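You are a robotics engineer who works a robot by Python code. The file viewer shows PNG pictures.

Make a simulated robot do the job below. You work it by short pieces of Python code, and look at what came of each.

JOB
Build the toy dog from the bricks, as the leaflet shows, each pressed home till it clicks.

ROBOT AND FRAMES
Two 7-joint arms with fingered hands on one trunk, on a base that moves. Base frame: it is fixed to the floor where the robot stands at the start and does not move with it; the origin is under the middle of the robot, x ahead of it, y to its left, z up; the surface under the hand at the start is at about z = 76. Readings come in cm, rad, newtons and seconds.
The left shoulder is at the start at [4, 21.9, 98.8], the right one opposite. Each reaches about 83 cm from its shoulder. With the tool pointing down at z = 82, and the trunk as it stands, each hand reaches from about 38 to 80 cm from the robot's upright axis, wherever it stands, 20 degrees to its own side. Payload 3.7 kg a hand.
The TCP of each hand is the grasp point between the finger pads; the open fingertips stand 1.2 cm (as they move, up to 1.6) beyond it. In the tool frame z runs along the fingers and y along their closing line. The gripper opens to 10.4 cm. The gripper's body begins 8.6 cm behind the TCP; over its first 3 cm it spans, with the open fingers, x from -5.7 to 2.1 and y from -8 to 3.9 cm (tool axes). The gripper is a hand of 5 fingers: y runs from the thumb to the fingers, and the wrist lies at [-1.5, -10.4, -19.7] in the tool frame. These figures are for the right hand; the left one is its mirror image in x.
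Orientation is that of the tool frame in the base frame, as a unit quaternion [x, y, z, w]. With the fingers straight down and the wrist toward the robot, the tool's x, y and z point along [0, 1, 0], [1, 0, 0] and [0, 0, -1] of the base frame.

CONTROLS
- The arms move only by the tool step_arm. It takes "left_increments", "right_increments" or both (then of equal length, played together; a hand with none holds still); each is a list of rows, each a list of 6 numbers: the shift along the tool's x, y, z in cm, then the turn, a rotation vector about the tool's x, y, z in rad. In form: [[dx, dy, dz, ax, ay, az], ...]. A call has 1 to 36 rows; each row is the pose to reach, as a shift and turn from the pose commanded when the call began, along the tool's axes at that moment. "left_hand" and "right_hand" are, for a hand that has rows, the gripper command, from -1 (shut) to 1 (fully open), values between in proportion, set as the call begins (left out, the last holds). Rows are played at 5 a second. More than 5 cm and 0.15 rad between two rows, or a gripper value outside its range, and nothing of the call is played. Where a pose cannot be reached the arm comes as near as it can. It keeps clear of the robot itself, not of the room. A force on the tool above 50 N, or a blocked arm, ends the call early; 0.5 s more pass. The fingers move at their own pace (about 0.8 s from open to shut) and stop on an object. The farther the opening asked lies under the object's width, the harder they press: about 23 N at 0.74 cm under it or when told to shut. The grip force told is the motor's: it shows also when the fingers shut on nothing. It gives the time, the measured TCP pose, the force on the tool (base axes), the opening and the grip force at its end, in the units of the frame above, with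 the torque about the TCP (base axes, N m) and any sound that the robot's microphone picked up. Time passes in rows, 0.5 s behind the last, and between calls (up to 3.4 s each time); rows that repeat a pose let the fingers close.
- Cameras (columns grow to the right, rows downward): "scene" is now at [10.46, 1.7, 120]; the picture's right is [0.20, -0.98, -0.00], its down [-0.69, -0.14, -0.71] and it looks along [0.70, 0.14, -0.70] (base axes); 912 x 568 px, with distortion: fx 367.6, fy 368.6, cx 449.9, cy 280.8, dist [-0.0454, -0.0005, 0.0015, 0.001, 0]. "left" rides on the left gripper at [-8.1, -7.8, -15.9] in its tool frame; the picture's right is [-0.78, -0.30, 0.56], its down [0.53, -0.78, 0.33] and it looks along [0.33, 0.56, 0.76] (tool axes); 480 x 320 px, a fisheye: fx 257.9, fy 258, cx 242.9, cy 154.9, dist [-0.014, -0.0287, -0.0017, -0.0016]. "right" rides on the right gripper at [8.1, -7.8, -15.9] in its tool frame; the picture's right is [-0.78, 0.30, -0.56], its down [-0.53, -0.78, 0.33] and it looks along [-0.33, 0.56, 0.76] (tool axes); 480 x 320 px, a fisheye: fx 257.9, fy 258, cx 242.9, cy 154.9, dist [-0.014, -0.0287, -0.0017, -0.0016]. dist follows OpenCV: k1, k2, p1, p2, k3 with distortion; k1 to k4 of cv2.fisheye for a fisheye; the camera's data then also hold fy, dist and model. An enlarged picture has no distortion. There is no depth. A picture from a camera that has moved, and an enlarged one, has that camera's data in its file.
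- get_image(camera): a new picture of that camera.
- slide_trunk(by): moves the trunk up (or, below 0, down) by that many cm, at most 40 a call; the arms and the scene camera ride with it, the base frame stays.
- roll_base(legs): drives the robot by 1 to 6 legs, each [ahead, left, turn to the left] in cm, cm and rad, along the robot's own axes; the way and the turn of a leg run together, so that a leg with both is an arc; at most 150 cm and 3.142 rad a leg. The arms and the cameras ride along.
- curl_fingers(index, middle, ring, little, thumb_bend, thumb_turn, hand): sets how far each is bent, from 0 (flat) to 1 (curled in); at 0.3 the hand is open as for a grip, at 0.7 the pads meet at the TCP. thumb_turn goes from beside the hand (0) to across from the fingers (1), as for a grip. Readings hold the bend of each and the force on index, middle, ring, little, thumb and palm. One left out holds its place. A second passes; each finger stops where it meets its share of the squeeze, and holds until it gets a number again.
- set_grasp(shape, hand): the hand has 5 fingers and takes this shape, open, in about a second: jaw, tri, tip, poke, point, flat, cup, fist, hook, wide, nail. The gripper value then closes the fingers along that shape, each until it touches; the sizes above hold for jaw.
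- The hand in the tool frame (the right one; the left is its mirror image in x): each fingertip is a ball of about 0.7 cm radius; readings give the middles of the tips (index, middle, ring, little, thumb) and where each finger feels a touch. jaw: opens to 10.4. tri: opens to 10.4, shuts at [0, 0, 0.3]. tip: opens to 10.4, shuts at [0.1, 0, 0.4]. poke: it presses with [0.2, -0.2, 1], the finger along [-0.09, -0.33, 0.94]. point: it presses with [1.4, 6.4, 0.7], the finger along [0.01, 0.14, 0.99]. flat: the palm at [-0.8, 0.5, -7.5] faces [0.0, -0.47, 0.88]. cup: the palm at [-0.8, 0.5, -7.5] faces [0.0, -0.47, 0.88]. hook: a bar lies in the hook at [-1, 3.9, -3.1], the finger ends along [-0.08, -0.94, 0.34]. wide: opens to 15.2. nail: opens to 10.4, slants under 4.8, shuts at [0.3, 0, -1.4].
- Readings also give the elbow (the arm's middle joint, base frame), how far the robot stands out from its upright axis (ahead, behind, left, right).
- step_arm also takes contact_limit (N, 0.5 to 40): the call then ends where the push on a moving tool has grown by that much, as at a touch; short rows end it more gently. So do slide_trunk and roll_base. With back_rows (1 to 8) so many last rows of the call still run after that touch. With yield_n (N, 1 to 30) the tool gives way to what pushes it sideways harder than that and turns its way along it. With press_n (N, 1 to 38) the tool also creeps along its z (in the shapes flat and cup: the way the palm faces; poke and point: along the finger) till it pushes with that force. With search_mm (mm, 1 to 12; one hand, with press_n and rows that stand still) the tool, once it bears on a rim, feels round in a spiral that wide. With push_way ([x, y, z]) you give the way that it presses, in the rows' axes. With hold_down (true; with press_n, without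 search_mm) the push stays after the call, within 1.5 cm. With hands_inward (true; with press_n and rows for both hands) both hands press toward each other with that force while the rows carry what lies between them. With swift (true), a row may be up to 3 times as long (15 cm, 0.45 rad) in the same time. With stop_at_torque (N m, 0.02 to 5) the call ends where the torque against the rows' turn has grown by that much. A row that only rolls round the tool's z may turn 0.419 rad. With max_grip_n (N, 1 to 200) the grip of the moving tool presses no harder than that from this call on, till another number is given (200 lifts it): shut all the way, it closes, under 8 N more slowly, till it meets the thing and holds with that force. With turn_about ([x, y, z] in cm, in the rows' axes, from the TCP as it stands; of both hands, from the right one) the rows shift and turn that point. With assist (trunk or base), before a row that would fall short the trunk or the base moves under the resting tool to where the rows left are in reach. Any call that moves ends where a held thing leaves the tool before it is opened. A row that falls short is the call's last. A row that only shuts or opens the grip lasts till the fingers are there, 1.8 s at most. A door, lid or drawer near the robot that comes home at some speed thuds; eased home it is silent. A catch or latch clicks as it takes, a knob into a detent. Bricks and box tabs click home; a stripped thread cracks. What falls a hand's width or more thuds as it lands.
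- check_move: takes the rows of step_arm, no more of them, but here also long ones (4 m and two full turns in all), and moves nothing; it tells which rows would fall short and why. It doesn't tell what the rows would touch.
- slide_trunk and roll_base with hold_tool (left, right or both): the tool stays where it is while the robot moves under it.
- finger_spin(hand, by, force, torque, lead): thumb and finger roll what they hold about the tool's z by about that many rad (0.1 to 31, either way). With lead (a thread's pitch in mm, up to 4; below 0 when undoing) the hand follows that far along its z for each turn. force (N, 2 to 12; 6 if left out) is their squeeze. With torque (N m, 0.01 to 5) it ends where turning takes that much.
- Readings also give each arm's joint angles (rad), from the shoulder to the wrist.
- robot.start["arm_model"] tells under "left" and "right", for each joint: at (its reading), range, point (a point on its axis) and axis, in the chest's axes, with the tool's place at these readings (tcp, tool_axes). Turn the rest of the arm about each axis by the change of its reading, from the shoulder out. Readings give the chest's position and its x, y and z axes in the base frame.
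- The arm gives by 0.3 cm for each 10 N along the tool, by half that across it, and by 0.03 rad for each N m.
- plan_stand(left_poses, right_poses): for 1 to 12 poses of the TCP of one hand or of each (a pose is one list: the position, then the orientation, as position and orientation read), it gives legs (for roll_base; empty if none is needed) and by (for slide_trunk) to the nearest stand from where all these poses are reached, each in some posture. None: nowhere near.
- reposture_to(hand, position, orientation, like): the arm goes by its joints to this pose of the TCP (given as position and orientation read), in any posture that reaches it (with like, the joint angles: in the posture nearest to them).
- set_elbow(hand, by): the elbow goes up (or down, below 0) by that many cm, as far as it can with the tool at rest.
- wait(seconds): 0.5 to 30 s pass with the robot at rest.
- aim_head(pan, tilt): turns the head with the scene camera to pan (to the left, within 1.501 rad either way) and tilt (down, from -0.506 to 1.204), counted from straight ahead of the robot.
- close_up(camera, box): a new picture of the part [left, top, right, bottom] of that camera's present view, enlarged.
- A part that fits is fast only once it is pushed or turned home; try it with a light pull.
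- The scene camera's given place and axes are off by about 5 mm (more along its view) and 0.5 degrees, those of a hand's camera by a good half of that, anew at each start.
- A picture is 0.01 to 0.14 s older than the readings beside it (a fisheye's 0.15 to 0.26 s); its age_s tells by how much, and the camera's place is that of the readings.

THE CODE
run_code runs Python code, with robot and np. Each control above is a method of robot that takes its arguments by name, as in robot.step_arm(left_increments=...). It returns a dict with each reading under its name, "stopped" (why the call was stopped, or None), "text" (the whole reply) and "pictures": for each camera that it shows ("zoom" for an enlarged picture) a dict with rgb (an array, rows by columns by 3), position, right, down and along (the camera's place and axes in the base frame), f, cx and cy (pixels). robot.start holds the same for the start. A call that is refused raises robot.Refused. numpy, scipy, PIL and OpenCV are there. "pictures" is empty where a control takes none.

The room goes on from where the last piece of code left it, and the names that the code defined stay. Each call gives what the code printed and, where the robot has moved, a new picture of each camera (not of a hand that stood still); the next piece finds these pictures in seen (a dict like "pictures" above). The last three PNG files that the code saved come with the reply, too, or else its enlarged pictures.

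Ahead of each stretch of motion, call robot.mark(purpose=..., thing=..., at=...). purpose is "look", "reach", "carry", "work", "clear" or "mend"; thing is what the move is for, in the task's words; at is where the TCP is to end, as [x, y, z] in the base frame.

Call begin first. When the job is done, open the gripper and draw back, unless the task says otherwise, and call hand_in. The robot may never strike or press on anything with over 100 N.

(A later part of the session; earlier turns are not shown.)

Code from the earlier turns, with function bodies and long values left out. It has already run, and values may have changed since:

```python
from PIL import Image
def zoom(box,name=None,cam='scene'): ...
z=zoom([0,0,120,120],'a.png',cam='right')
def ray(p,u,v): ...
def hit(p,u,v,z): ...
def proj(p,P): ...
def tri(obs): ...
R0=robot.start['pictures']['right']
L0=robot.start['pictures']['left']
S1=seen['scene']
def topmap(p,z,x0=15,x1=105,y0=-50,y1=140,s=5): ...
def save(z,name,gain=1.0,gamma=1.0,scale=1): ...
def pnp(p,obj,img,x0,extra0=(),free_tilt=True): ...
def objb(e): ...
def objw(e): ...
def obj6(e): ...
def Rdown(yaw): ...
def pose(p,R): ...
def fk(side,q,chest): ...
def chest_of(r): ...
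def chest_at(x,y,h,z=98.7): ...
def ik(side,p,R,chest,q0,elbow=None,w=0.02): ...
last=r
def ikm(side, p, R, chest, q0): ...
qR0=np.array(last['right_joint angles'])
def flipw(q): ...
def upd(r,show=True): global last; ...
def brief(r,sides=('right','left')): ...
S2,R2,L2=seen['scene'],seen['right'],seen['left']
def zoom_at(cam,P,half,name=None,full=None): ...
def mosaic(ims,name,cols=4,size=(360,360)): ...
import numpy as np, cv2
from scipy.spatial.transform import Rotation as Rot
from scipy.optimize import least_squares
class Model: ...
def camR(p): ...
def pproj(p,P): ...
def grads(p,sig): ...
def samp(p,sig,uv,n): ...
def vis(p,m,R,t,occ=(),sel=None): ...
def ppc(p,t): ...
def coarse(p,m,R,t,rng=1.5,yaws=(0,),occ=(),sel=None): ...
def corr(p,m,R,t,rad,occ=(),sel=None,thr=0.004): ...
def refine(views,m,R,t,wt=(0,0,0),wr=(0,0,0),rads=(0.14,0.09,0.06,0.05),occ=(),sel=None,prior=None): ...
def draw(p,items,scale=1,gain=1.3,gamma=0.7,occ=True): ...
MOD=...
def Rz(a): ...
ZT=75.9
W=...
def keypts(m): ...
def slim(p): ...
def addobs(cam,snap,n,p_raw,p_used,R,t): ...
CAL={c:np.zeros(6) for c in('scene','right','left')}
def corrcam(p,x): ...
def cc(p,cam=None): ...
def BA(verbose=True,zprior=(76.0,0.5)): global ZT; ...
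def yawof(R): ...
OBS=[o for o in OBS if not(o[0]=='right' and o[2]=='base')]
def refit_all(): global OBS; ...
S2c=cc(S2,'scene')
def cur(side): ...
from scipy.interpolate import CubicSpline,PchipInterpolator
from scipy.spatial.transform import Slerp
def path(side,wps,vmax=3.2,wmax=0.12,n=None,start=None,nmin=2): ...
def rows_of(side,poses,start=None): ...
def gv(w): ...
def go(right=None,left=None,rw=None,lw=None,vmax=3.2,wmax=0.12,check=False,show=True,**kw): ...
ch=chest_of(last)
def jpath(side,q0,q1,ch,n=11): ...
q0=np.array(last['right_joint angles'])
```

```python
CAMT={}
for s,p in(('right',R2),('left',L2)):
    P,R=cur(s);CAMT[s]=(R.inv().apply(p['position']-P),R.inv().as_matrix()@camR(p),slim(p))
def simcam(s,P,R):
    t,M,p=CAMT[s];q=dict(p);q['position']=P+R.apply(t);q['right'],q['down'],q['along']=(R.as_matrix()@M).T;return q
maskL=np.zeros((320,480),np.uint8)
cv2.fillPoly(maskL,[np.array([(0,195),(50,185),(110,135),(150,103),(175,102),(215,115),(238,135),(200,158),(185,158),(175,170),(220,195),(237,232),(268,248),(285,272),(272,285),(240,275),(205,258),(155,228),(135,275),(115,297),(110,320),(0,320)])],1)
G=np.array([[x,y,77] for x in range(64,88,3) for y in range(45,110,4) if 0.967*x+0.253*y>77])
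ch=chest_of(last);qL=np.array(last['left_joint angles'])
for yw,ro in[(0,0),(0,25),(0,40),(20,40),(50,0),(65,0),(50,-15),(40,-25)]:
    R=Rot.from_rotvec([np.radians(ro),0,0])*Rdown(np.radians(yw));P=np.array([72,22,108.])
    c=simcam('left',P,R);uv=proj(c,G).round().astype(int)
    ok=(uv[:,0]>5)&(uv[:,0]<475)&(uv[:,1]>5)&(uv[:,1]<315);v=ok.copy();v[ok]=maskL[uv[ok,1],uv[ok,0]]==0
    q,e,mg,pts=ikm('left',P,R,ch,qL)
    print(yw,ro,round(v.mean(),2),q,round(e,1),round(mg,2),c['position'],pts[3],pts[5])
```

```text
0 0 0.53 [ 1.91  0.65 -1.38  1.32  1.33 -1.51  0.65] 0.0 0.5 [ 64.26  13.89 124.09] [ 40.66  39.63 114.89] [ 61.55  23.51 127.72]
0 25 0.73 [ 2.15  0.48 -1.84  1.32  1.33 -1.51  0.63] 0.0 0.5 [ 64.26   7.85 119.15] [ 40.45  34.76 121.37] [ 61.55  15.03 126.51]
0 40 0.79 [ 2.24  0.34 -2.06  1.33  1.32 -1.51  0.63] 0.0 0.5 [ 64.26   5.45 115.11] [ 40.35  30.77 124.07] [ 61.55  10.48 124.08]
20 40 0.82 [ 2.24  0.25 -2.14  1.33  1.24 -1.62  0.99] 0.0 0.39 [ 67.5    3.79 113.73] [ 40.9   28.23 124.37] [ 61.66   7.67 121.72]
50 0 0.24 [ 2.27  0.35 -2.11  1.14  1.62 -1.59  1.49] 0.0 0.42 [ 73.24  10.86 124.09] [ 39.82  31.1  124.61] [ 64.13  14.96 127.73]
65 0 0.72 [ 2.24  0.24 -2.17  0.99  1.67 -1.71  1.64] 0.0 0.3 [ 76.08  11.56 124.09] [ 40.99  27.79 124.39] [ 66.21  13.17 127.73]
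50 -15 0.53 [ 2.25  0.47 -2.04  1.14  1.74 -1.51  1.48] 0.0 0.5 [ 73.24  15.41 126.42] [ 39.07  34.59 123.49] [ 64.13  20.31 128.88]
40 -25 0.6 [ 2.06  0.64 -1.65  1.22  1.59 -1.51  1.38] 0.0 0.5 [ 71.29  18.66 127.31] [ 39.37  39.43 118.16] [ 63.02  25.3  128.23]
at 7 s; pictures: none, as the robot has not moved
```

```python
robot.mark(purpose='reach',thing='white 2x2 brick',at=[70.1,-28.1,78])
r=upd(robot.set_grasp(shape='tri',hand='right'),False);print(r['right_fingertips'],r['right_bend'])
Rl=Rot.from_rotvec([np.radians(25),0,0])*Rdown(0)
r=go(right=[([69.5,-27,90],Rdown(-0.05)),([70.1,-28.1,83],Rdown(-0.06))],left=[([72,20,108],Rl)],rw=5.2,vmax=2.6)
print(r['right_fingertips'],r['right_bend'])
```

```text
[[0.78, 5.75, 0.27], [-0.9, 5.94, 0.35], [-2.5, -0.84, -4.98], [-3.55, -0.88, -5.59], [-0.05, -5.88, 0.19]] [0.31, 0.3, 0.92, 0.92, 0.3, 0.97]
stopped: None | t 11.3 | base [12.04, -0.03, 0.004] | chest z 105.75
  > left joints allow a turn about the tool's z of: [1.396, -1.571]
  > right joints allow a turn about the tool's z of: [2.269, -0.349]
  right [ 70.18 -28.09  83.18] [0.725, 0.688, -0.002, -0.002] F [0.5, 0.3, -1.1] w 5.14 g 0.0 q [ 1.22  0.91 -1.16  1.66 -2.22  1.24 -2.36]
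  left [ 72.12  19.94 108.2 ] [0.69, 0.691, 0.152, -0.155] F [0.7, 0.0, 0.0] w 10.4 g 0.0 q [ 2.02  0.45 -1.6   1.31  1.17 -1.66  0.62]
[[0.89, 3.28, 0.41], [-0.91, 3.29, 0.4], [-2.46, -0.77, -5.48], [-3.56, -0.8, -6.18], [0.01, -3.41, 0.28]] [0.5, 0.5, 0.95, 0.96, 0.51, 1.0]
at 11 s; pictures: scene, right, left
```

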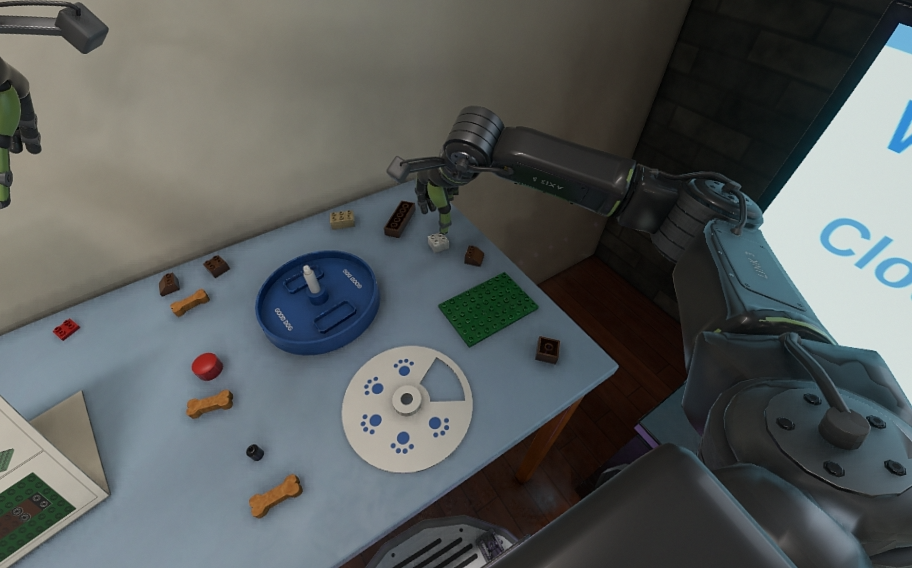

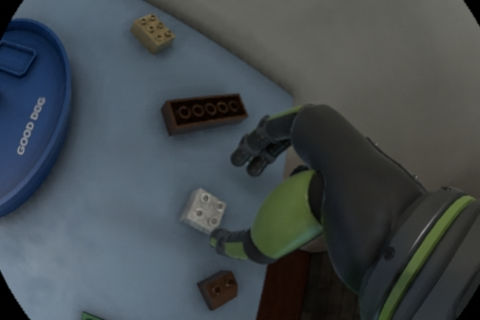

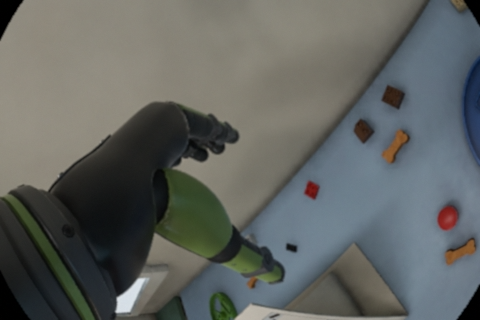

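```python
R3,L3,S3=seen['right'],seen['left'],seen['scene']
zl1=zoom([205,215,310,320],'a.png',cam='left');zl1['cam']='left'
zl2=zoom([228,218,272,262],cam='left');zl2['cam']='left'
zl3=zoom([270,225,314,269],cam='left');zl3['cam']='left'
save(np.hstack([zl2['rgb'],zl3['rgb']]),'b.png',1.3,0.7,1.5)
def measure(cam,names,snap,full=None,rng=0.5,half=None,add=True):
    ims=[]
    full=full or robot.get_image(camera=cam)['pictures'][cam]
    for n in names:
        mn,R,t=W[n];m=MOD[mn]
        p=zoom_at(cam,t+R.apply([0,0,m.h/2]),half or max(m.a,m.b)*1.15+1.2,full=full);q=cc(p)
        R,t,sc=coarse(q,m,R,t,rng,[0]);R,t,inf=refine([q],m,R,t,wt=(0,0,1),wr=(30,30,0))
        print(cam,n,t,'d',t-W[n][2],round(np.degrees(yawof(R)),1),inf)
        if add: addobs(cam,snap,n,p,q,R,t)
        ims.append(draw(q,[(m,R,t)]))
    return ims
ims=measure('right',['white','br26','tan','slopeB'],3,R3)+measure('left',['br22','slopeA','red'],3,L3)
mosaic(ims,'c.png',4,(360,360))
```

```text
right white [ 70.1  -28.14  75.83] d [-0.01  0.1  -0.11] -3.2 {'n': 197, 'inl': 180, 'med': 0.008232281369925569}
right br26 [ 80.13 -24.3   78.21] d [ 0.02  0.15 -0.1 ] -45.7 {'n': 459, 'inl': 379, 'med': 0.012798359860016872}
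right tan [ 86.34 -13.5   75.86] d [ 0.04  0.24 -0.08] -107.1 {'n': 274, 'inl': 236, 'med': 0.012156496799411755}
right slopeB [ 63.32 -32.46  75.82] d [-0.07  0.07 -0.11] -135.7 {'n': 155, 'inl': 129, 'med': 0.009951172879009236}
left br22 [85.24 11.73 75.93] d [ 0.1  -0.08 -0.01] 22.2 {'n': 209, 'inl': 175, 'med': 0.01218504321833197}
left slopeA [85.05 20.61 75.95] d [ 0.08 -0.07  0.02] 93.2 {'n': 170, 'inl': 142, 'med': 0.014038377849709517}
left red [83.58 37.91 75.99] d [ 0.07 -0.04  0.05] 32.8 {'n': 189, 'inl': 154, 'med': 0.011918913834544298}
at 11 s; pictures: a.png, b.png, c.png
```

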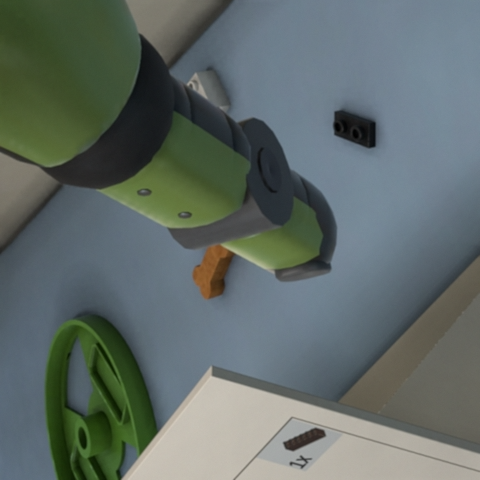

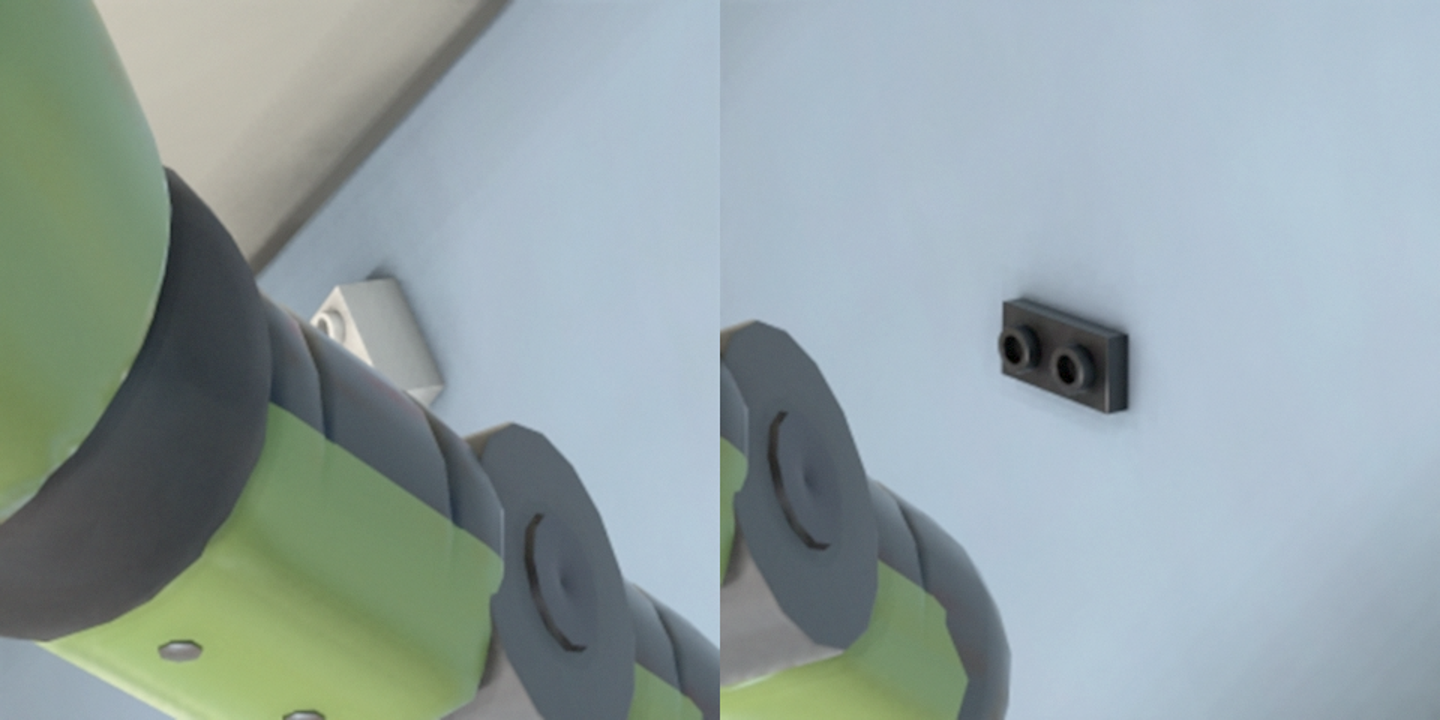

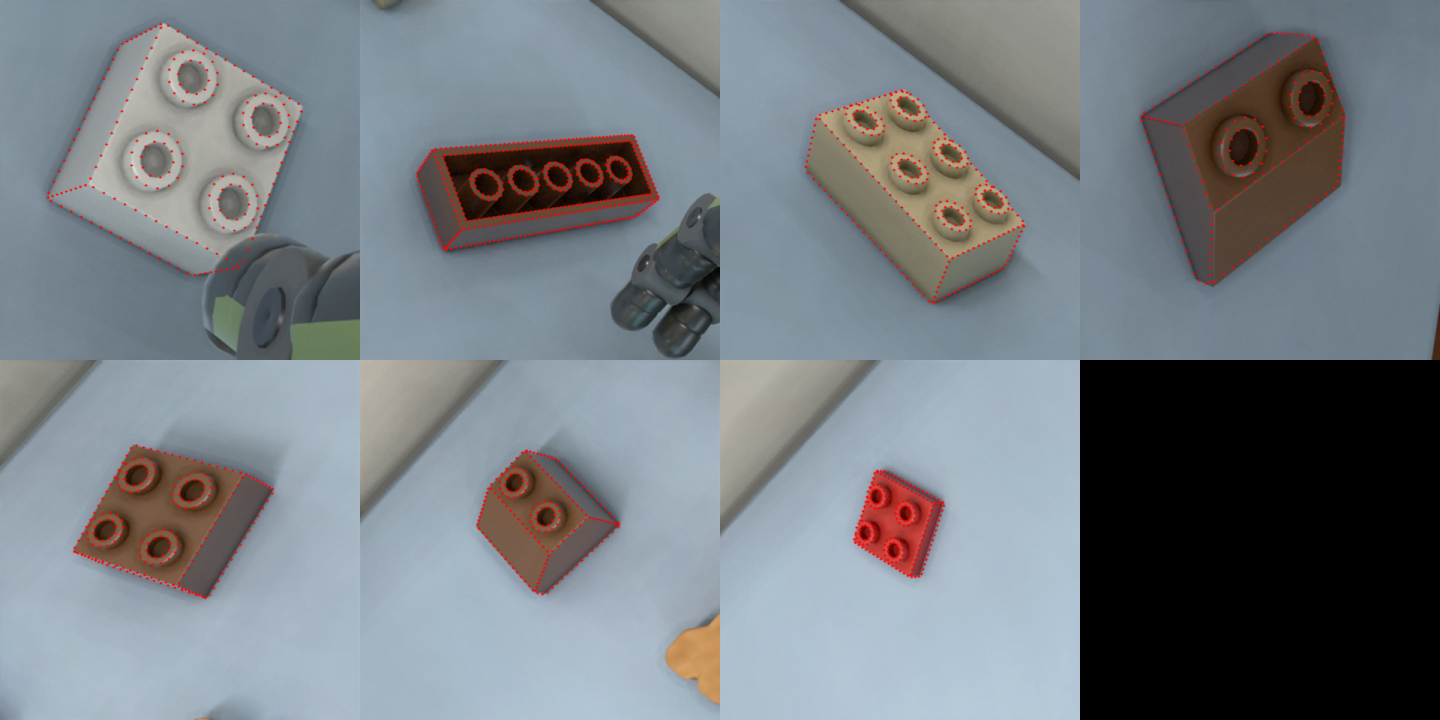

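```python
BA()
q=cc(zl2)
a=hit(q,393/1.5,279/1.5,ZT);b=hit(q,443/1.5,385/1.5,ZT);print(a,b,np.linalg.norm(a-b),hit(q,337/1.5,287/1.5,ZT+1.92))
e=(b-a)/np.linalg.norm(b-a);nrm=np.array([-e[1],e[0],0]);nrm*=np.sign(nrm[1])
W['white2']=('b22',Rz(np.arctan2(e[1],e[0])),(a+b)/2+nrm*1.59);print(W['white2'][2],np.degrees(yawof(W['white2'][1])))
q3=cc(zl3)
a=hit(q3,(1017-720)/1.5,348/1.5,ZT+1.09);b=hit(q3,(1067-720)/1.5,370/1.5,ZT+1.09);e=a-b;print(a,b)
R=Rz(np.arctan2(e[1],e[0])-np.pi/2);t=(a+b)/2-[0,0,1.09]
R,t,inf=refine([q3],MOD['p12'],R,t,wt=(0,0,3),wr=(30,30,0));W['black']=('p12',R,t);print(t,np.degrees(yawof(R)),inf)
q1=cc(zl1)
print('bone',hit(q1,210,292,ZT+1),hit(q1,222,250,ZT+1),'green',hit(q1,90,315,ZT+2),'wall edge',hit(q1,0,255,ZT),hit(q1,230,3,ZT))
print('leaf corner',tri([(q1,213,368),(cc(S1,'scene'),684,167)]))
save(np.hstack([draw(q,[(MOD['b22'],)+W['white2'][1:]]),draw(q3,[(MOD['p12'],R,t)])]),'a.png')
for n in W: print(n,W[n][2],round(np.degrees(yawof(W[n][1])),1))
```

```text
scene [ 0.21 -0.85  0.45] [-1.   1.1  9. ] sd [0.1  0.16 0.16] [1.2 1.8 1.8]
right [ 0.12  0.22 -0.23] [-4.2  3.3 -3.5] sd [0.17 0.14 0.16] [1.9 2.1 2. ]
left [0.11 0.38 0.24] [-1.   0.6  5.1] sd [0.14 0.19 0.16] [2.  1.9 2.3]
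ZT 75.88 0.18 worst [('scene', 2, 'base', array([-0.01, -0.01])), ('scene', 2, 'white', array([-0.01, -0.  ])), ('scene', 2, 'br26', array([-0.01, -0.  ])), ('scene', 2, 'tan', array([-0.  ,  0.01]))]
[85.01 63.35 75.88] [81.9  62.8  75.88] 3.159704381291218 [84.94 63.21 77.8 ]
[83.18 64.64 75.88] -169.91069923361476
[75.75 51.08 76.97] [74.82 49.91 76.97]
[75.31 50.58 75.88] -35.399436823332636 {'n': 117, 'inl': 80, 'med': 0.018185496188666585}
bone [70.91 71.69 76.88] [73.03 68.42 76.88] green [73.88 90.56 77.88] wall edge [ 85.13 114.01  75.88] [88.44 58.53 75.88]
leaf corner (array([ 65.  ,  33.15, 102.43]), [np.float64(0.054436075305204154), np.float64(0.05443607530522562)])
base [ 52.35 -28.61  75.88] -86.9
white [ 70.1  -28.34  75.88] -3.5
br26 [ 80.11 -24.57  78.25] -45.7
tan [ 86.31 -13.86  75.88] -107.3
br22 [85.2  11.68 75.88] 22.0
slopeA [85.05 20.55 75.88] 93.1
slopeB [ 63.37 -32.62  75.88] -135.3
red [83.61 37.83 75.88] 32.8
br22u [ 40.27 -31.51  78.25] 45.8
earA [46.7  11.05 75.88] 24.5
white2 [83.18 64.64 75.88] -169.9
black [75.31 50.58 75.88] -35.4
at 11 s; pictures: a.png
```

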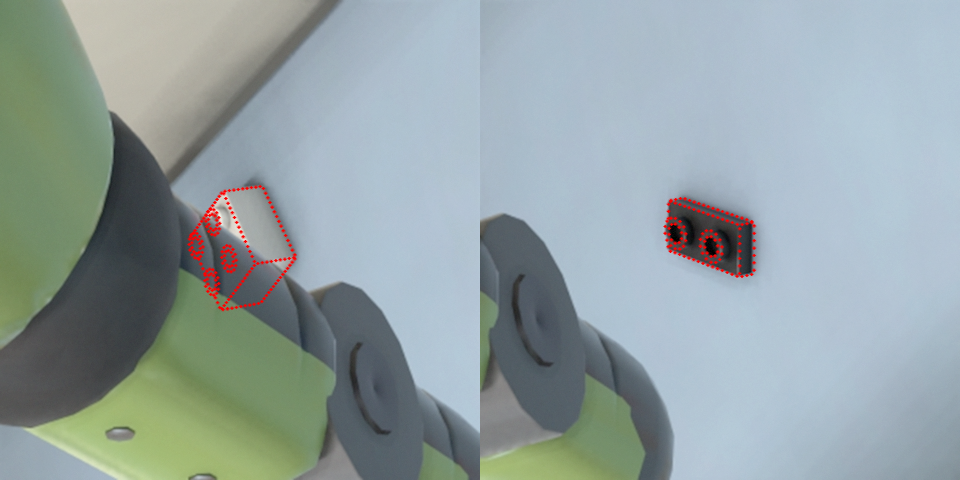

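```python
t=W['white'][2];yw=yawof(W['white'][1])
Rg=Rdown(yw);Pg=t+[0,0,1.75]+Rg.apply([0,0.05,0])
r=go(right=[(Pg,Rg)],vmax=2.0,contact_limit=6)
print(Pg)
def hold(side,n=1,**kw):
    r=upd(robot.step_arm(**{side+'_increments':[[0]*6]*n},**kw),False);brief(r,(side,));return r
def fing(side): print('  tips',last[side+'_fingertips'],'forces',last[side+'_finger forces'])
fing('right')
pz=zoom_at('right',t+[0,0,1],3.5,'a.png')
```

```text
stopped: None | t 13.9 | base [12.04, -0.03, 0.004] | chest z 105.75
  > right joints allow a turn about the tool's z of: [2.269, -0.349]
  right [ 69.9  -28.28  77.79] [0.728, 0.685, -0.002, 0.0] F [-0.3, 1.0, -0.1] w 5.14 g 0.1 q [ 1.12  0.91 -1.2   1.64 -2.31  1.14 -2.31]
[ 70.15 -28.34  77.63]
  tips [[0.89, 3.28, 0.41], [-0.91, 3.29, 0.4], [-2.46, -0.77, -5.48], [-3.56, -0.8, -6.18], [0.01, -3.41, 0.28]] forces [0.0, 0.0, 0.0, 0.1, 0.0, 0.1]
at 14 s; pictures: scene, right, a.png
```

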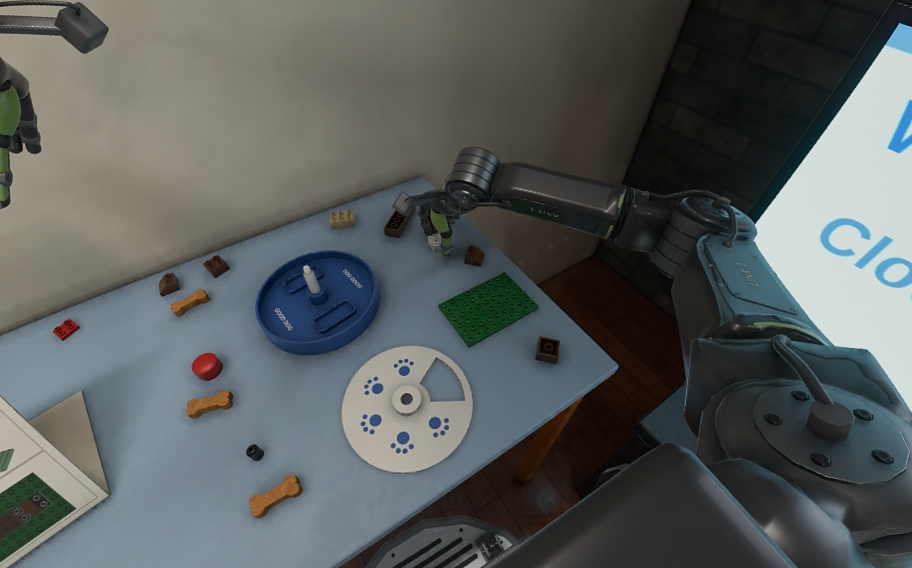

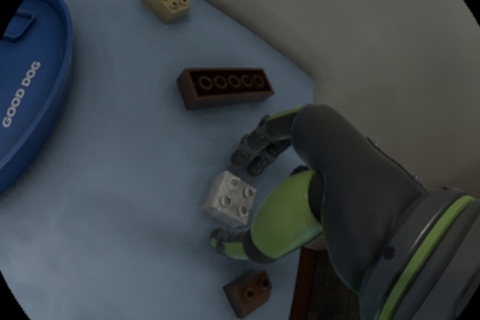

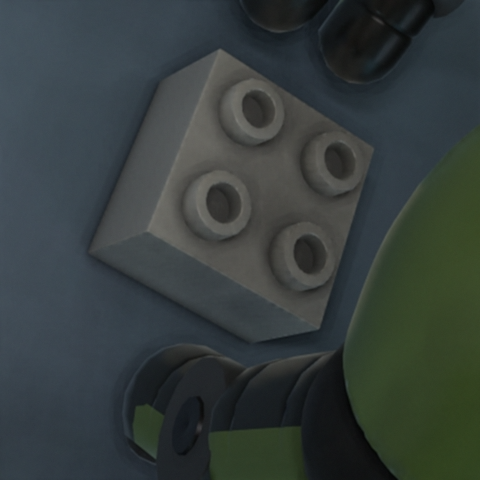

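```python
def tcp_from(p,s):
    t,M,_=CAMT[s];R=Rot.from_matrix(camR(p)@M.T);return p['position']-R.apply(t),R
for s in CAMT: print(s,CAMT[s][0],np.round(CAMT[s][1].T,4).tolist())
for p,s,st in[(R0,'right',robot.start),(L0,'left',robot.start)]:
    P=np.array(st[s+'_position']);R=Rot.from_quat(st[s+'_orientation']);print(s,R.inv().apply(p['position']-P),np.round((R.inv().as_matrix()@camR(p)).T,4).tolist())
print(tcp_from(seen['right'],'right')[0],tcp_from(pz,'right')[0],tcp_from(R3,'right')[0],r['pictures'].keys(),tcp_from(r['pictures']['right'],'right')[0])
g=robot.get_image(camera='right');print(g['text'],g.keys())
print(robot.check_move(right_increments=[[0]*6])['text'])
P,R=tcp_from(pz,'right');print(R.apply(last['right_fingertips'])+P,R.as_quat())
ims=measure('right',['white','br26','slopeB'],4);print(R.inv().apply(W['white'][2]-P))
```

```text
right [  8.12  -7.64 -15.94] [[-0.7747, 0.2961, -0.5587], [-0.5363, -0.7759, 0.3323], [-0.3351, 0.557, 0.7599]]
left [ -8.11  -7.74 -16.09] [[-0.7778, -0.2949, 0.5551], [0.5338, -0.7762, 0.3354], [0.3319, 0.5573, 0.7611]]
right [  8.19  -7.57 -15.9 ] [[-0.7744, 0.2961, -0.5592], [-0.5363, -0.7761, 0.3317], [-0.3358, 0.5568, 0.7597]]
left [ -8.11  -7.73 -16.06] [[-0.7766, -0.2969, 0.5556], [0.5352, -0.7761, 0.3334], [0.3322, 0.5563, 0.7617]]
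Traceback (most recent call last):
  File "code31", line 7, in <module>
    print(tcp_from(seen['right'],'right')[0],tcp_from(pz,'right')[0],tcp_from(R3,'right')[0],r['pictures'].keys(),tcp_from(r['pictures']['right'],'right')[0])
                                                                                                                           ~~~~~~~~~~~~~^^^^^^^^^
KeyError: 'right'
at 14 s; pictures: none, as the robot has not moved
```

```python
print(tcp_from(seen['right'],'right')[0],tcp_from(pz,'right')[0],tcp_from(R3,'right')[0],r['pictures'].keys())
g=robot.get_image(camera='right');print(g['text'],g.keys())
c=robot.check_move(right_increments=[[0]*6]);print(c['text'],c.keys())
P,R=tcp_from(pz,'right');print(R.apply(last['right_fingertips'])+P,R.as_quat())
ims=measure('right',['white','br26','slopeB'],4);print(R.inv().apply(W['white'][2]-P))
print(fk('right',last['right_joint angles'],chest_of(last))[0],last['chest position'],last['chest axes'])
```

```text
[ 70.   -28.34  77.85] [ 70.   -28.34  77.85] [ 70.04 -28.02  83.03] dict_keys([])
taken dict_keys(['stopped', 'text', 'taken', 'pictures'])
every row is in reach
right fingertips at the last pose, as now bent (base frame): [[73.3, -27.6, 77.2], [73.2, -29.4, 77.2], [69.1, -30.7, 83.1], [68.9, -31.8, 83.8], [66.6, -28.1, 77.3]] dict_keys(['stopped', 'text', 'every row is in reach', 'right fingertips at the last pose, as now bent (base frame)', 'pictures'])
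[[ 73.33 -27.66  77.44]
 [ 73.23 -29.45  77.45]
 [ 69.08 -30.73  83.33]
 [ 68.98 -31.83  84.03]
 [ 66.6  -28.12  77.56]] [ 0.73  0.68 -0.    0.  ]
right white [ 70.24 -28.4   75.81] d [ 0.14 -0.06 -0.07] -3.0 {'n': 207, 'inl': 149, 'med': 0.013997890586583142}
right br26 [ 80.35 -24.62  78.07] d [ 0.24 -0.05 -0.18] -45.8 {'n': 462, 'inl': 400, 'med': 0.013468431069620295}
right slopeB [ 63.49 -32.61  75.93] d [0.12 0.01 0.05] -135.3 {'n': 164, 'inl': 110, 'med': 0.017606705721494767}
[0.01 0.1  1.97]
[ 69.87 -28.23  78.01] [12.15, -0.04, 105.75] [[1.0, 0.0, -0.0023], [0.0, 1.0, 0.0008], [0.0023, -0.0008, 1.0]]
at 14 s; pictures: scene, 094_zoom.png, 095_zoom.png, 096_zoom.png
```

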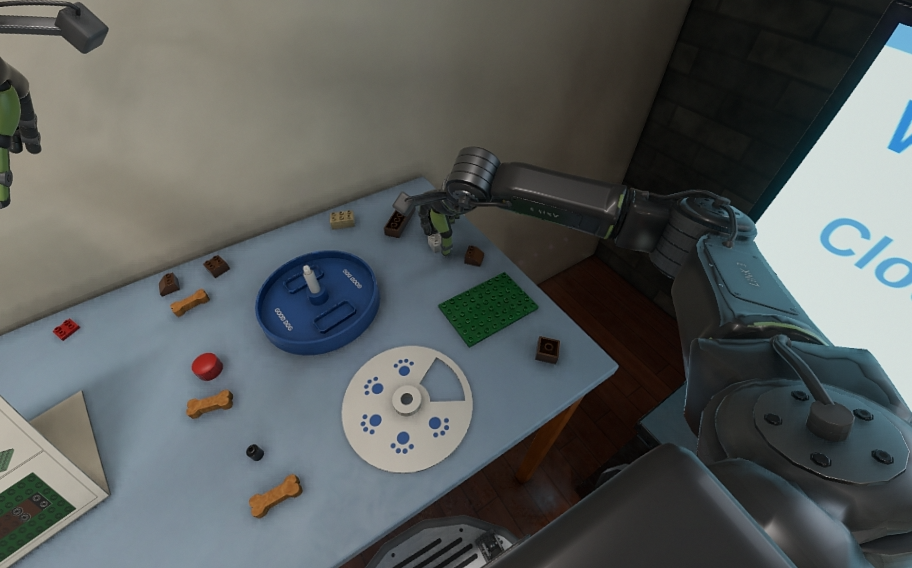

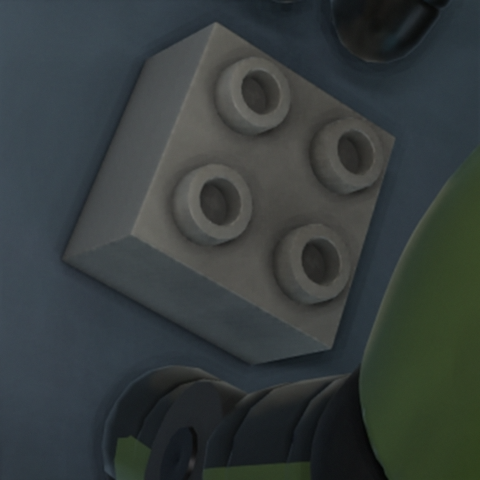

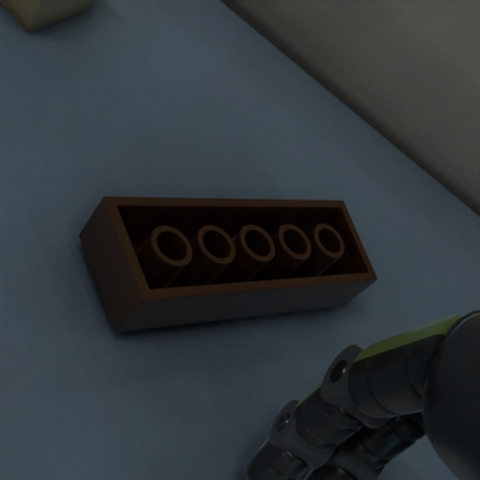

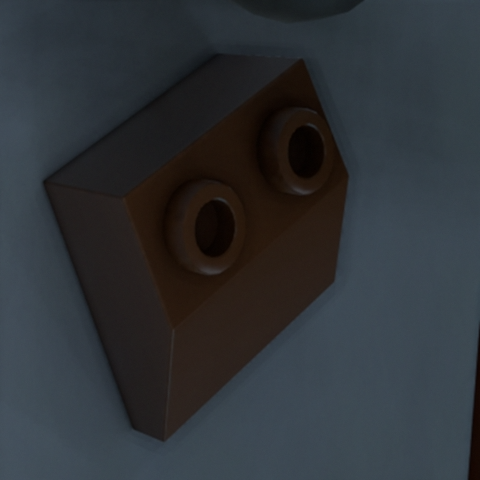

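```python
def meas(side): return np.array(last[side+'_position'],float),Rot.from_quat(last[side+'_orientation'])
CMD={'right':(np.array([69.97,-28.3,77.68]),Rdown(-0.061)),'left':(np.array([72.05,19.97,108.1]),Rl)}
def cur(side): return CMD[side]
def sync(sides=('right','left'),k=1.0):
    for s in sides:
        p,R=meas(s);p0,R0=CMD[s];CMD[s]=(p0+k*(p-p0),R0*Rot.from_rotvec(k*(R0.inv()*R).as_rotvec()))
def step(show=True,blend=0.25,**a):
    r=upd(robot.step_arm(**a),False);sides=[s for s in('right','left') if s+'_increments' in a]
    for s in sides:
        row=np.array(a[s+'_increments'][-1]);p0,R0=CMD[s]
        CMD[s]=(p0+R0.apply(row[:3]),R0*Rot.from_rotvec(row[3:]))
        p,R=meas(s);err=np.linalg.norm(p-CMD[s][0])
        if r['stopped'] or 'press_n' in a or 'yield_n' in a or err>0.6:
            if err>0.6 and not r['stopped'] and 'press_n' not in a: print('  !! off by',p-CMD[s][0])
            sync((s,))
        else: sync((s,),blend)
    if show: brief(r,sides)
    return r
def go(right=None,left=None,rw=None,lw=None,vmax=3.2,wmax=0.12,check=False,show=True,settle=0,**kw):
    Ps={s:w for s,w in(('right',right),('left',left)) if w is not None}
    n=min(36-settle,max(len(path(s,w,vmax,wmax)) for s,w in Ps.items()));a={}
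    for s,w in Ps.items():
        rows=rows_of(s,path(s,w,vmax,wmax,n));a[s+'_increments']=rows+[rows[-1]]*settle
    if check:
        r=robot.check_move(**a);print(n,'rows;',[l for l in r['text'].split('\n') if 'fingertips' not in l]);return r
    if rw is not None:a['right_hand']=gv(rw)
    if lw is not None:a['left_hand']=gv(lw)
    return step(show=show,**a,**kw)
def hold(side,n=1,**kw): return step(**{side+'_increments':[[0]*6]*n},blend=0,**kw)
step(right_increments=[[-0.03,0.12,0.15,0,0,0],[-0.05,0.24,0.3,0,0,0]])
r=hold('right',1,right_hand=-1);fing('right')
```

```text
stopped: None | t 14.6 | base [12.04, -0.03, 0.004] | chest z 105.75
  > right joints allow a turn about the tool's z of: [2.269, -0.349]
  right [ 70.16 -28.3   77.47] [0.728, 0.685, -0.001, 0.001] F [-0.8, -1.0, 0.1] w 5.14 g 0.0 q [ 1.12  0.9  -1.2   1.63 -2.31  1.13 -2.31]
stopped: None | t 16.1 | base [12.04, -0.03, 0.004] | chest z 105.75
  > right joints allow a turn about the tool's z of: [2.269, -0.349]
  right [ 70.15 -28.33  77.48] [0.728, 0.685, -0.001, 0.001] F [-0.4, 0.0, -0.7] w 2.71 g 22.8 q [ 1.12  0.9  -1.2   1.63 -2.31  1.13 -2.31]
  tips [[0.96, 1.9, 0.37], [-0.88, 2.06, 0.3], [-2.47, -0.79, -5.67], [-3.66, -0.79, -6.35], [-0.08, -2.13, 0.25]] forces [8.8, 7.1, 0.1, 0.0, 16.0, 0.1]
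at 16 s; pictures: scene, right
```

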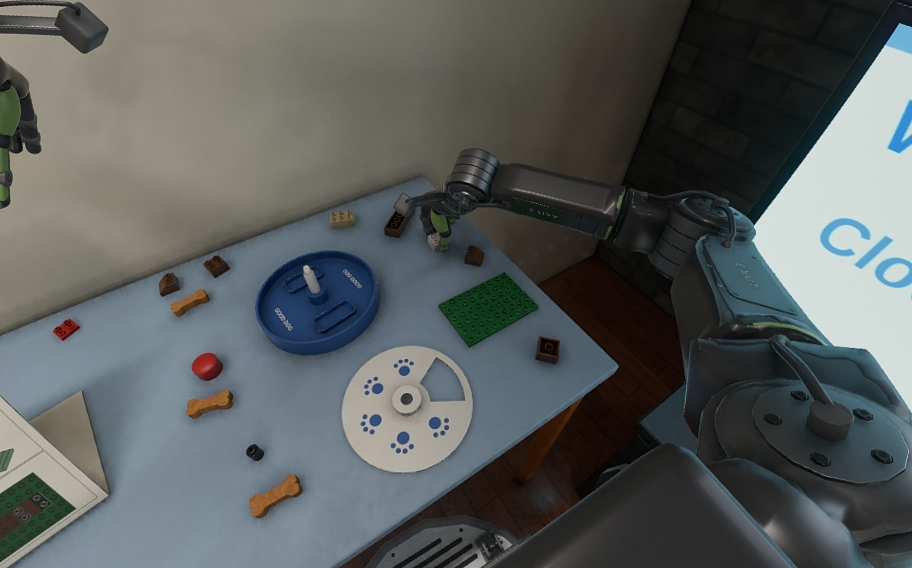

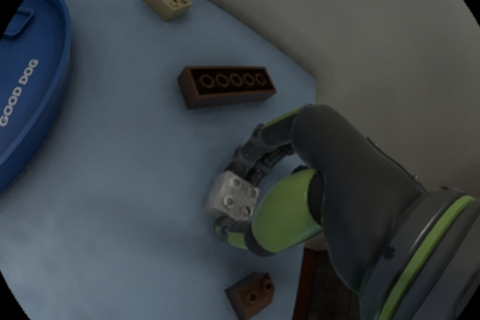

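```python
CAMT['right']=(np.array([8.12,-7.72,-15.9]),Rot.from_matrix(CAMT['right'][1]).as_matrix(),CAMT['right'][2])
CAMT['left']=(np.array([-8.11,-7.76,-15.95]),Rot.from_matrix(CAMT['left'][1]).as_matrix(),CAMT['left'][2])
def toolcam(p,s):
    t,M,_=CAMT[s];q=dict(p);q['position']=t.copy();q['right'],q['down'],q['along']=M.T;return corrcam(q,CAL[s])
def zoom_tool(s,Pt,half):
    full=toolcam(CAMT[s][2],s);u,v=proj(full,Pt)[0];h=half/np.linalg.norm(Pt-full['position'])*full['f']
    z=zoom([max(0,u-h),max(0,v-h),min(480,u+h),min(320,v+h)],None,s);z['cam']=s;return z
def to_tool(s,R,t): P,Rt=cur(s);return Rt.inv()*R,Rt.inv().apply(t-P)
HELD={}
def fit_held(s,mn=None,R=None,t=None,rng=0.35,yaws=(0,),half=None,sel=None):
    if mn is None: mn,R,t=HELD[s]
    m=MOD[mn];p=zoom_tool(s,t+R.apply([0,0,m.h/2]),half or np.hypot(m.a,m.b)+0.8);q=toolcam(p,s)
    R1,t1,sc=coarse(q,m,R,t,rng,yaws,sel=sel);R1,t1,inf=refine([q],m,R1,t1,wt=(.02,.02,.02),wr=(.05,.05,.05),sel=sel,rads=(0.14,0.1,0.07,0.05,0.04))
    HELD[s]=(mn,R1,t1)
    zz=R1.apply([0,0,1]);print('held',mn,t1,'axis',np.round(zz,3),'yaw',round(np.degrees(yawof(R1)),1),inf)
    return draw(q,[(m,R1,t1)])
# dog frame: +X toward the nose (robot's left)
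W['base']=('base',Rz(np.pi)*W['base'][1],W['base'][2]);OBS=[(c,sn,n,p,K*[-1,-1,1] if n=='base' else K,uv) for c,sn,n,p,K,uv in OBS]
HB=0.6;HP=0.64
SLOT=dict(wR=(-4,0,HB),wF=(2.4,0,HB),bR=(-4,0,HB+1.92),bF=(2.4,0,HB+1.92),body=(-.8,0,HB+3.84),tail=(-4,0,HB+5.76),red=(2.4,0,HB+5.76),tan=(3.2,0,HB+5.76+HP),black=(4.8,0,HB+7.68+HP),head=(2.4,0,HB+7.68+HP),ear1=(1.6,.8,HB+9.6+HP),ear2=(1.6,-.8,HB+9.6+HP))
def tool_for(s,slot,k,dz,base=None):
    # tool pose that puts the held brick dz above the slot, turned by k quarter turns
    Rb,tb=base or W['base'][1:];mn,Rh,th=HELD[s]
    Rw=Rb*Rz(k*np.pi/2);tw=tb+Rb.apply(np.array(SLOT[slot])+[0,0,dz])
    Rt=Rw*Rh.inv();return tw-Rt.apply(th),Rt
im=fit_held('right','b22',*to_tool('right',*W['white'][1:]));Image.fromarray(im).save('a.png')
P,R=tool_for('right','wR',-1,1.2);print(P,R.as_quat())
p0,R0_=cur('right')
wp=[(p0+[-0.5,0,4],R0_),(np.array([59,-30.8,83.5]),R),(P+[0.3,0,2],R),(P,R)]
go(right=wp,check=True)
```

```text
held b22 [-0.1   0.1   1.73] axis [ 0.01 -0.01 -1.  ] yaw 88.1 {'n': 184, 'inl': 163, 'med': 0.007561981945639967}
[ 52.48 -32.51  79.41] [ 0.7   0.71 -0.   -0.  ]
10 rows; ['every row is in reach']
at 16 s; pictures: scene, a.png
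```

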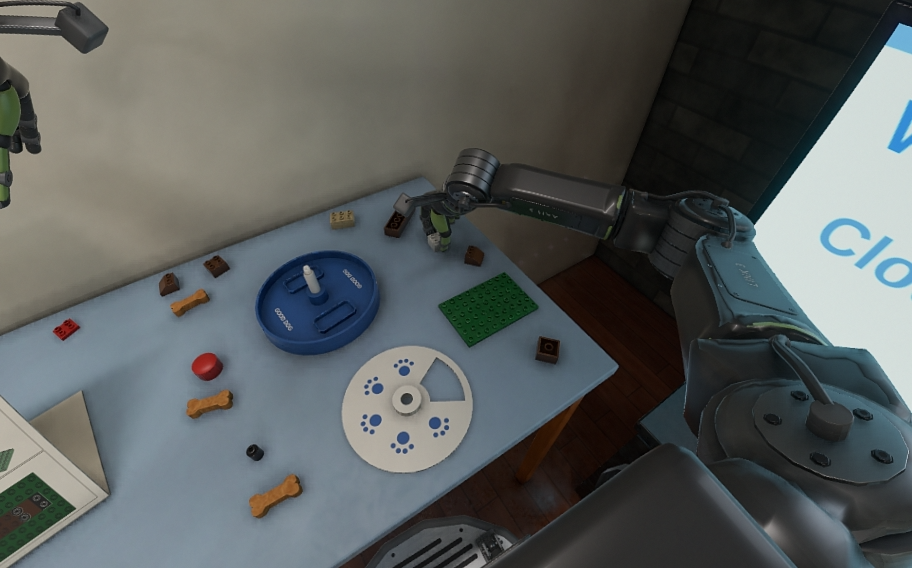

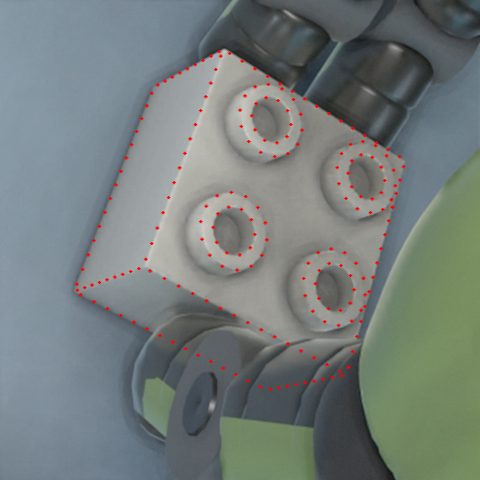

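```python
robot.mark(purpose='carry',thing='white 2x2 brick',at=P.tolist())
r=go(right=wp,vmax=2.4);fing('right')
PLACED={}  # slot -> (model name, quarter turns)
def assembly(Rb,tb):
    return [(MOD['base'],Rb,tb)]+[(MOD[mn],Rb*Rz(k*np.pi/2),tb+Rb.apply(SLOT[sl])) for sl,(mn,k) in PLACED.items()]
def fit_multi(qs,items,occ=(),wt=(.02,.02,.02),wr=(.05,.05,.05),rads=(0.14,0.1,0.07,0.05,0.04),center=None,wts=None):
    # one rigid shift and turn for a group of parts; returns (dR, dt, centre): X -> c + dR (X-c) + dt
    c=center if center is not None else items[0][2];dR=Rot.identity();dt=np.zeros(3);wt=np.array(wt);wr=np.array(wr)
    for rad in rads:
        its=[(m,dR*R,c+dR.apply(t-c)+dt) for m,R,t in items];C=[]
        for q in qs:
            for i,(m,R,t) in enumerate(its):
                Pl,uv,n=corr(q,m,R,t,rad,list(occ)+[x for j,x in enumerate(its) if j!=i])
                if len(Pl): C.append((q,items[i][1].apply(Pl).reshape(-1,3)+items[i][2]-c,uv,n,ppc(q,t),1 if wts is None else wts[i]))
        def res(x,pr=True):
            Rx=Rot.from_rotvec(x[3:])
            es=[((pproj(q,c+Rx.apply(Pw).reshape(-1,3)+x[:3])-uv)*n).sum(1)/s for q,Pw,uv,n,s,w in C]
            if not pr: return np.concatenate(es)
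            e=np.concatenate([cw[5]*np.sign(e)*np.sqrt(2*0.015**2*np.log1p((e/0.015)**2/2)) for e,cw in zip(es,C)])
            return np.r_[e,wt*x[:3],wr*x[3:]]
        s=least_squares(res,np.r_[dt,dR.as_rotvec()]);dt=s.x[:3];dR=Rot.from_rotvec(s.x[3:]);e=res(s.x,False)
    return dR,dt,c,dict(n=len(e),inl=int((np.abs(e)<0.025).sum()),med=round(float(np.median(np.abs(e))),4))
def coarse_multi(q,items,occ=(),rng=0.45):
    s=ppc(q,items[-1][2]);st=max(1.5,0.06*s);sig=round(float(st*0.9),1);UV=[];N=[]
    for i,(m,R,t) in enumerate(items):
        idx,uv,n=vis(q,m,R,t,list(occ)+[x for j,x in enumerate(items) if j!=i]);UV.append(uv);N.append(n)
    uv=np.vstack(UV);n=np.vstack(N)
    if len(uv)>700:k=np.random.RandomState(0).choice(len(uv),700,replace=False);uv=uv[k];n=n[k]
    g=np.arange(-rng*s,rng*s+1e-6,st);D=np.array(np.meshgrid(g,g)).reshape(2,-1).T
    sc=np.sqrt(np.minimum(samp(q,sig,uv[None]+D[:,None],n[None]),0.04)).mean(1)
    return camR(q)@np.r_[D[sc.argmax()]/s,0]
def align(s,slot,k,dz=None,half=6.5,name='a.png',held=True):
    ims=[fit_held(s,rng=0.2)] if held else []
    mn,Rh,th=HELD[s];occ=[(MOD[mn],Rh,th)]
    Rb,tb=to_tool(s,*W['base'][1:]);tgt=tb+Rb.apply(SLOT[slot])
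    top=SLOT[slot][2]
    q=toolcam(zoom_tool(s,tgt+Rb.apply([0,0,-min(top*0.4,3)]),half),s)
    tb=tb+coarse_multi(q,assembly(Rb,tb),occ)
    its=assembly(Rb,tb);dR,dt,c,inf=fit_multi([q],its,occ,center=tgt,wts=[1]+[1.5]*(len(its)-1))
    Rb,tb=dR*Rb,c+dR.apply(tb-c)+dt
    ims.append(draw(q,assembly(Rb,tb)+occ));mosaic(ims,name,2,(640,640))
    Rs=Rb*Rz(k*np.pi/2);ts=tb+Rb.apply(SLOT[slot])
    e=Rb.inv().apply(th-ts);er=Rb.inv().apply((Rh*Rs.inv()).as_rotvec())
    Pc,Rc=cur(s);print('assembly',inf,'base in world',Pc+Rc.apply(tb),'axis',np.round((Rc*Rb).apply([0,0,1]),3),round(np.degrees(yawof(Rc*Rb)),2))
    print('brick minus slot (dog frame)',e,'rot deg',np.degrees(er))
    ALN[s]=(Pc+Rc.apply(tb),Rc*Rb);return e,er
ALN={}
align('right','wR',-1)
```

```text
stopped: None | t 18.9 | base [12.04, -0.03, 0.004] | chest z 105.69
  > right joints allow a turn about the tool's z of: [5.585, -0.349]
  right [ 52.51 -32.28  79.15] [0.702, 0.712, 0.0, -0.002] F [0.2, -0.9, 0.1] w 2.38 g 23.0 q [ 0.95  1.48 -1.19  2.27 -2.29  1.   -2.17]
  tips [[0.83, 1.9, 0.36], [-0.88, 2.06, 0.3], [-2.51, -0.48, -6.47], [-3.71, -0.49, -7.03], [-0.08, -2.13, 0.25]] forces [11.3, 9.5, 0.0, 0.0, 21.0, 0.0]
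held b22 [-0.14  0.19  1.65] axis [ 0.03  0.01 -1.  ] yaw 89.0 {'n': 189, 'inl': 165, 'med': 0.00769545959144382}
assembly {'n': 835, 'inl': 590, 'med': 0.0155} base in world [ 52.35 -28.6   75.88] axis [0.   0.01 1.  ] 93.34
brick minus slot (dog frame) [ 0.   -0.09  1.18] rot deg [ 0.58  0.97 -1.2 ]
at 19 s; pictures: scene, right, a.png
```

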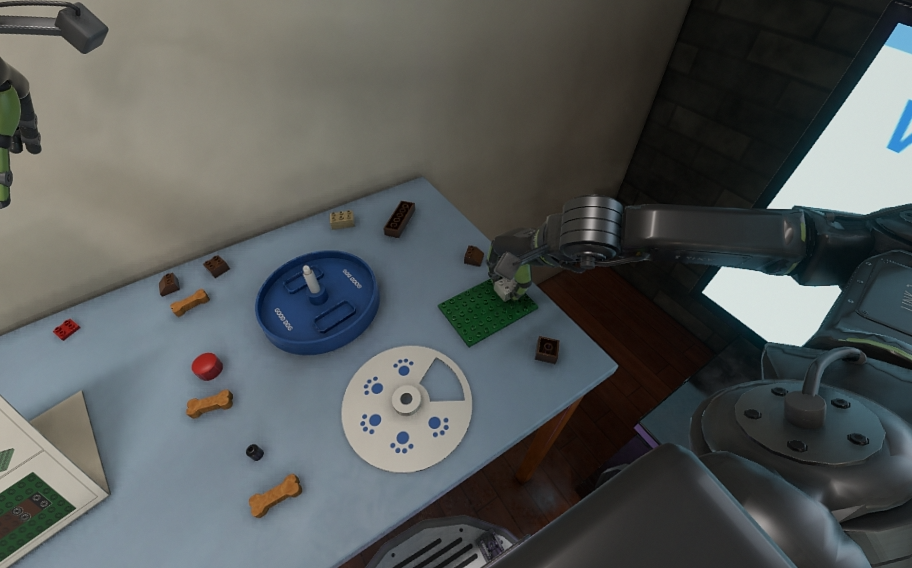

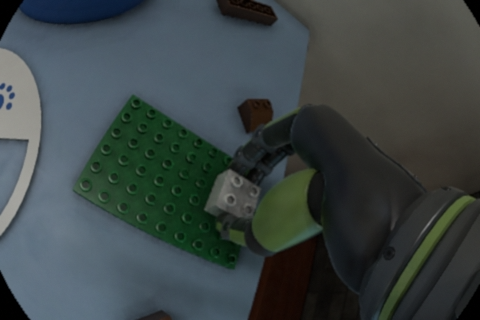

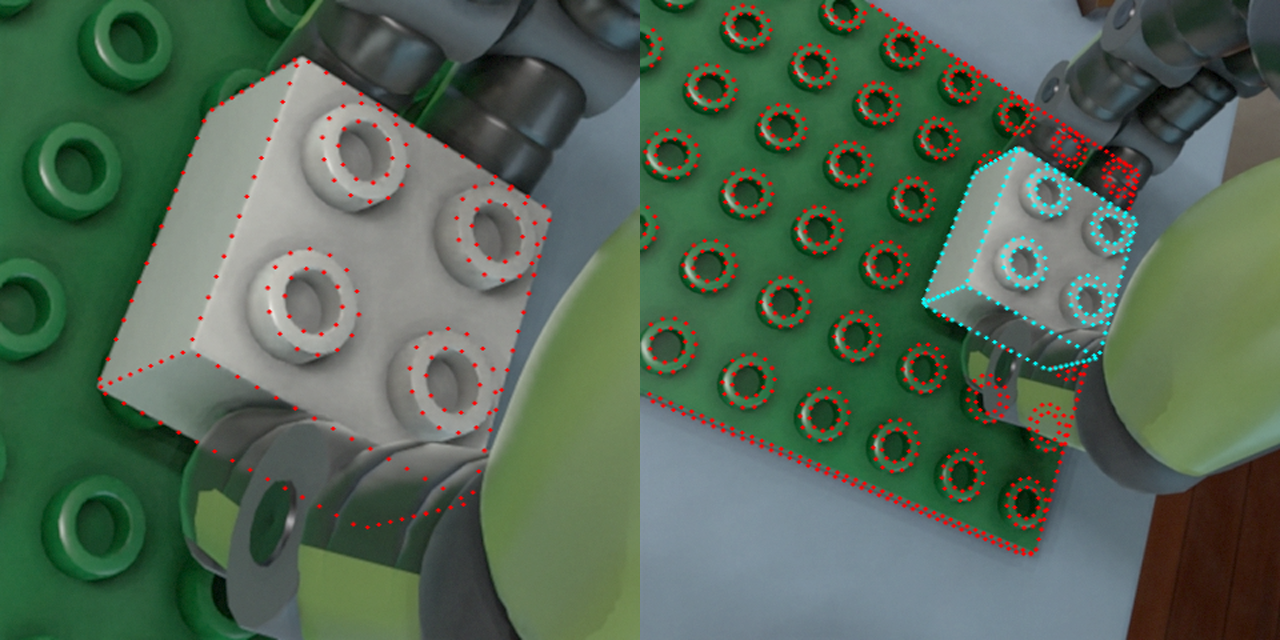

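```python
def cross(s,slot,k,cam='scene',name='b.png',half=4.5):
    tb,Rb=ALN[s];Pc,Rc=cur(s);mn,Rh,th=HELD[s];m=MOD[mn];Rw,tw=Rc*Rh,Pc+Rc.apply(th)
    tgt=tb+Rb.apply(SLOT[slot]);q=cc(zoom_at(cam,tgt,half))
    occ=[(m,Rw,tw)];d=coarse_multi(q,assembly(Rb,tb),occ);tb=tb+d;tw=tw+d
    dR,dt,c,inf=fit_multi([q],assembly(Rb,tb),[(m,Rw,tw)],center=tgt+d,wt=(.3,.3,.3),wr=(10,10,10));Rb,tb=dR*Rb,c+dR.apply(tb-c)+dt;tw=c+dR.apply(tw-c)+dt;Rw=dR*Rw
    R1,t1,sc=coarse(q,m,Rw,tw,0.25)
    R1,t1,inf2=refine([q],m,Rw,t1,wt=(0,0,0),wr=(30,30,30),prior=(Rw,tw),rads=(0.1,0.07,0.05))
    ray_=(tw-q['position'])/np.linalg.norm(tw-q['position']);dd=t1-tw;dd=dd-ray_*(dd@ray_)
    # same sideways miss, explained by a depth error along the hand camera's ray
    hc=Pc+Rc.apply(CAMT[s][0]);hr=(tw-hc)/np.linalg.norm(tw-hc);hp=hr-ray_*(hr@ray_);lam=(dd@hp)/(hp@hp)
    print(cam,inf,inf2,'miss',dd,'depth',round(lam,3),'left over',dd-lam*hp,'-> dog frame',Rb.inv().apply(lam*hr))
    Image.fromarray(draw(q,assembly(Rb,tb)+[(m,R1,t1)])).save(name);return lam,hr
cross('right','wR',-1)
```

```text
scene {'n': 666, 'inl': 608, 'med': 0.0101} {'n': 161, 'inl': 139, 'med': 0.009163548669149398} miss [-0.02  0.12 -0.08] depth 0.782 left over [ 0.06  0.09 -0.01] -> dog frame [-0.31 -0.28 -0.66]
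at 19 s; pictures: b.png
```

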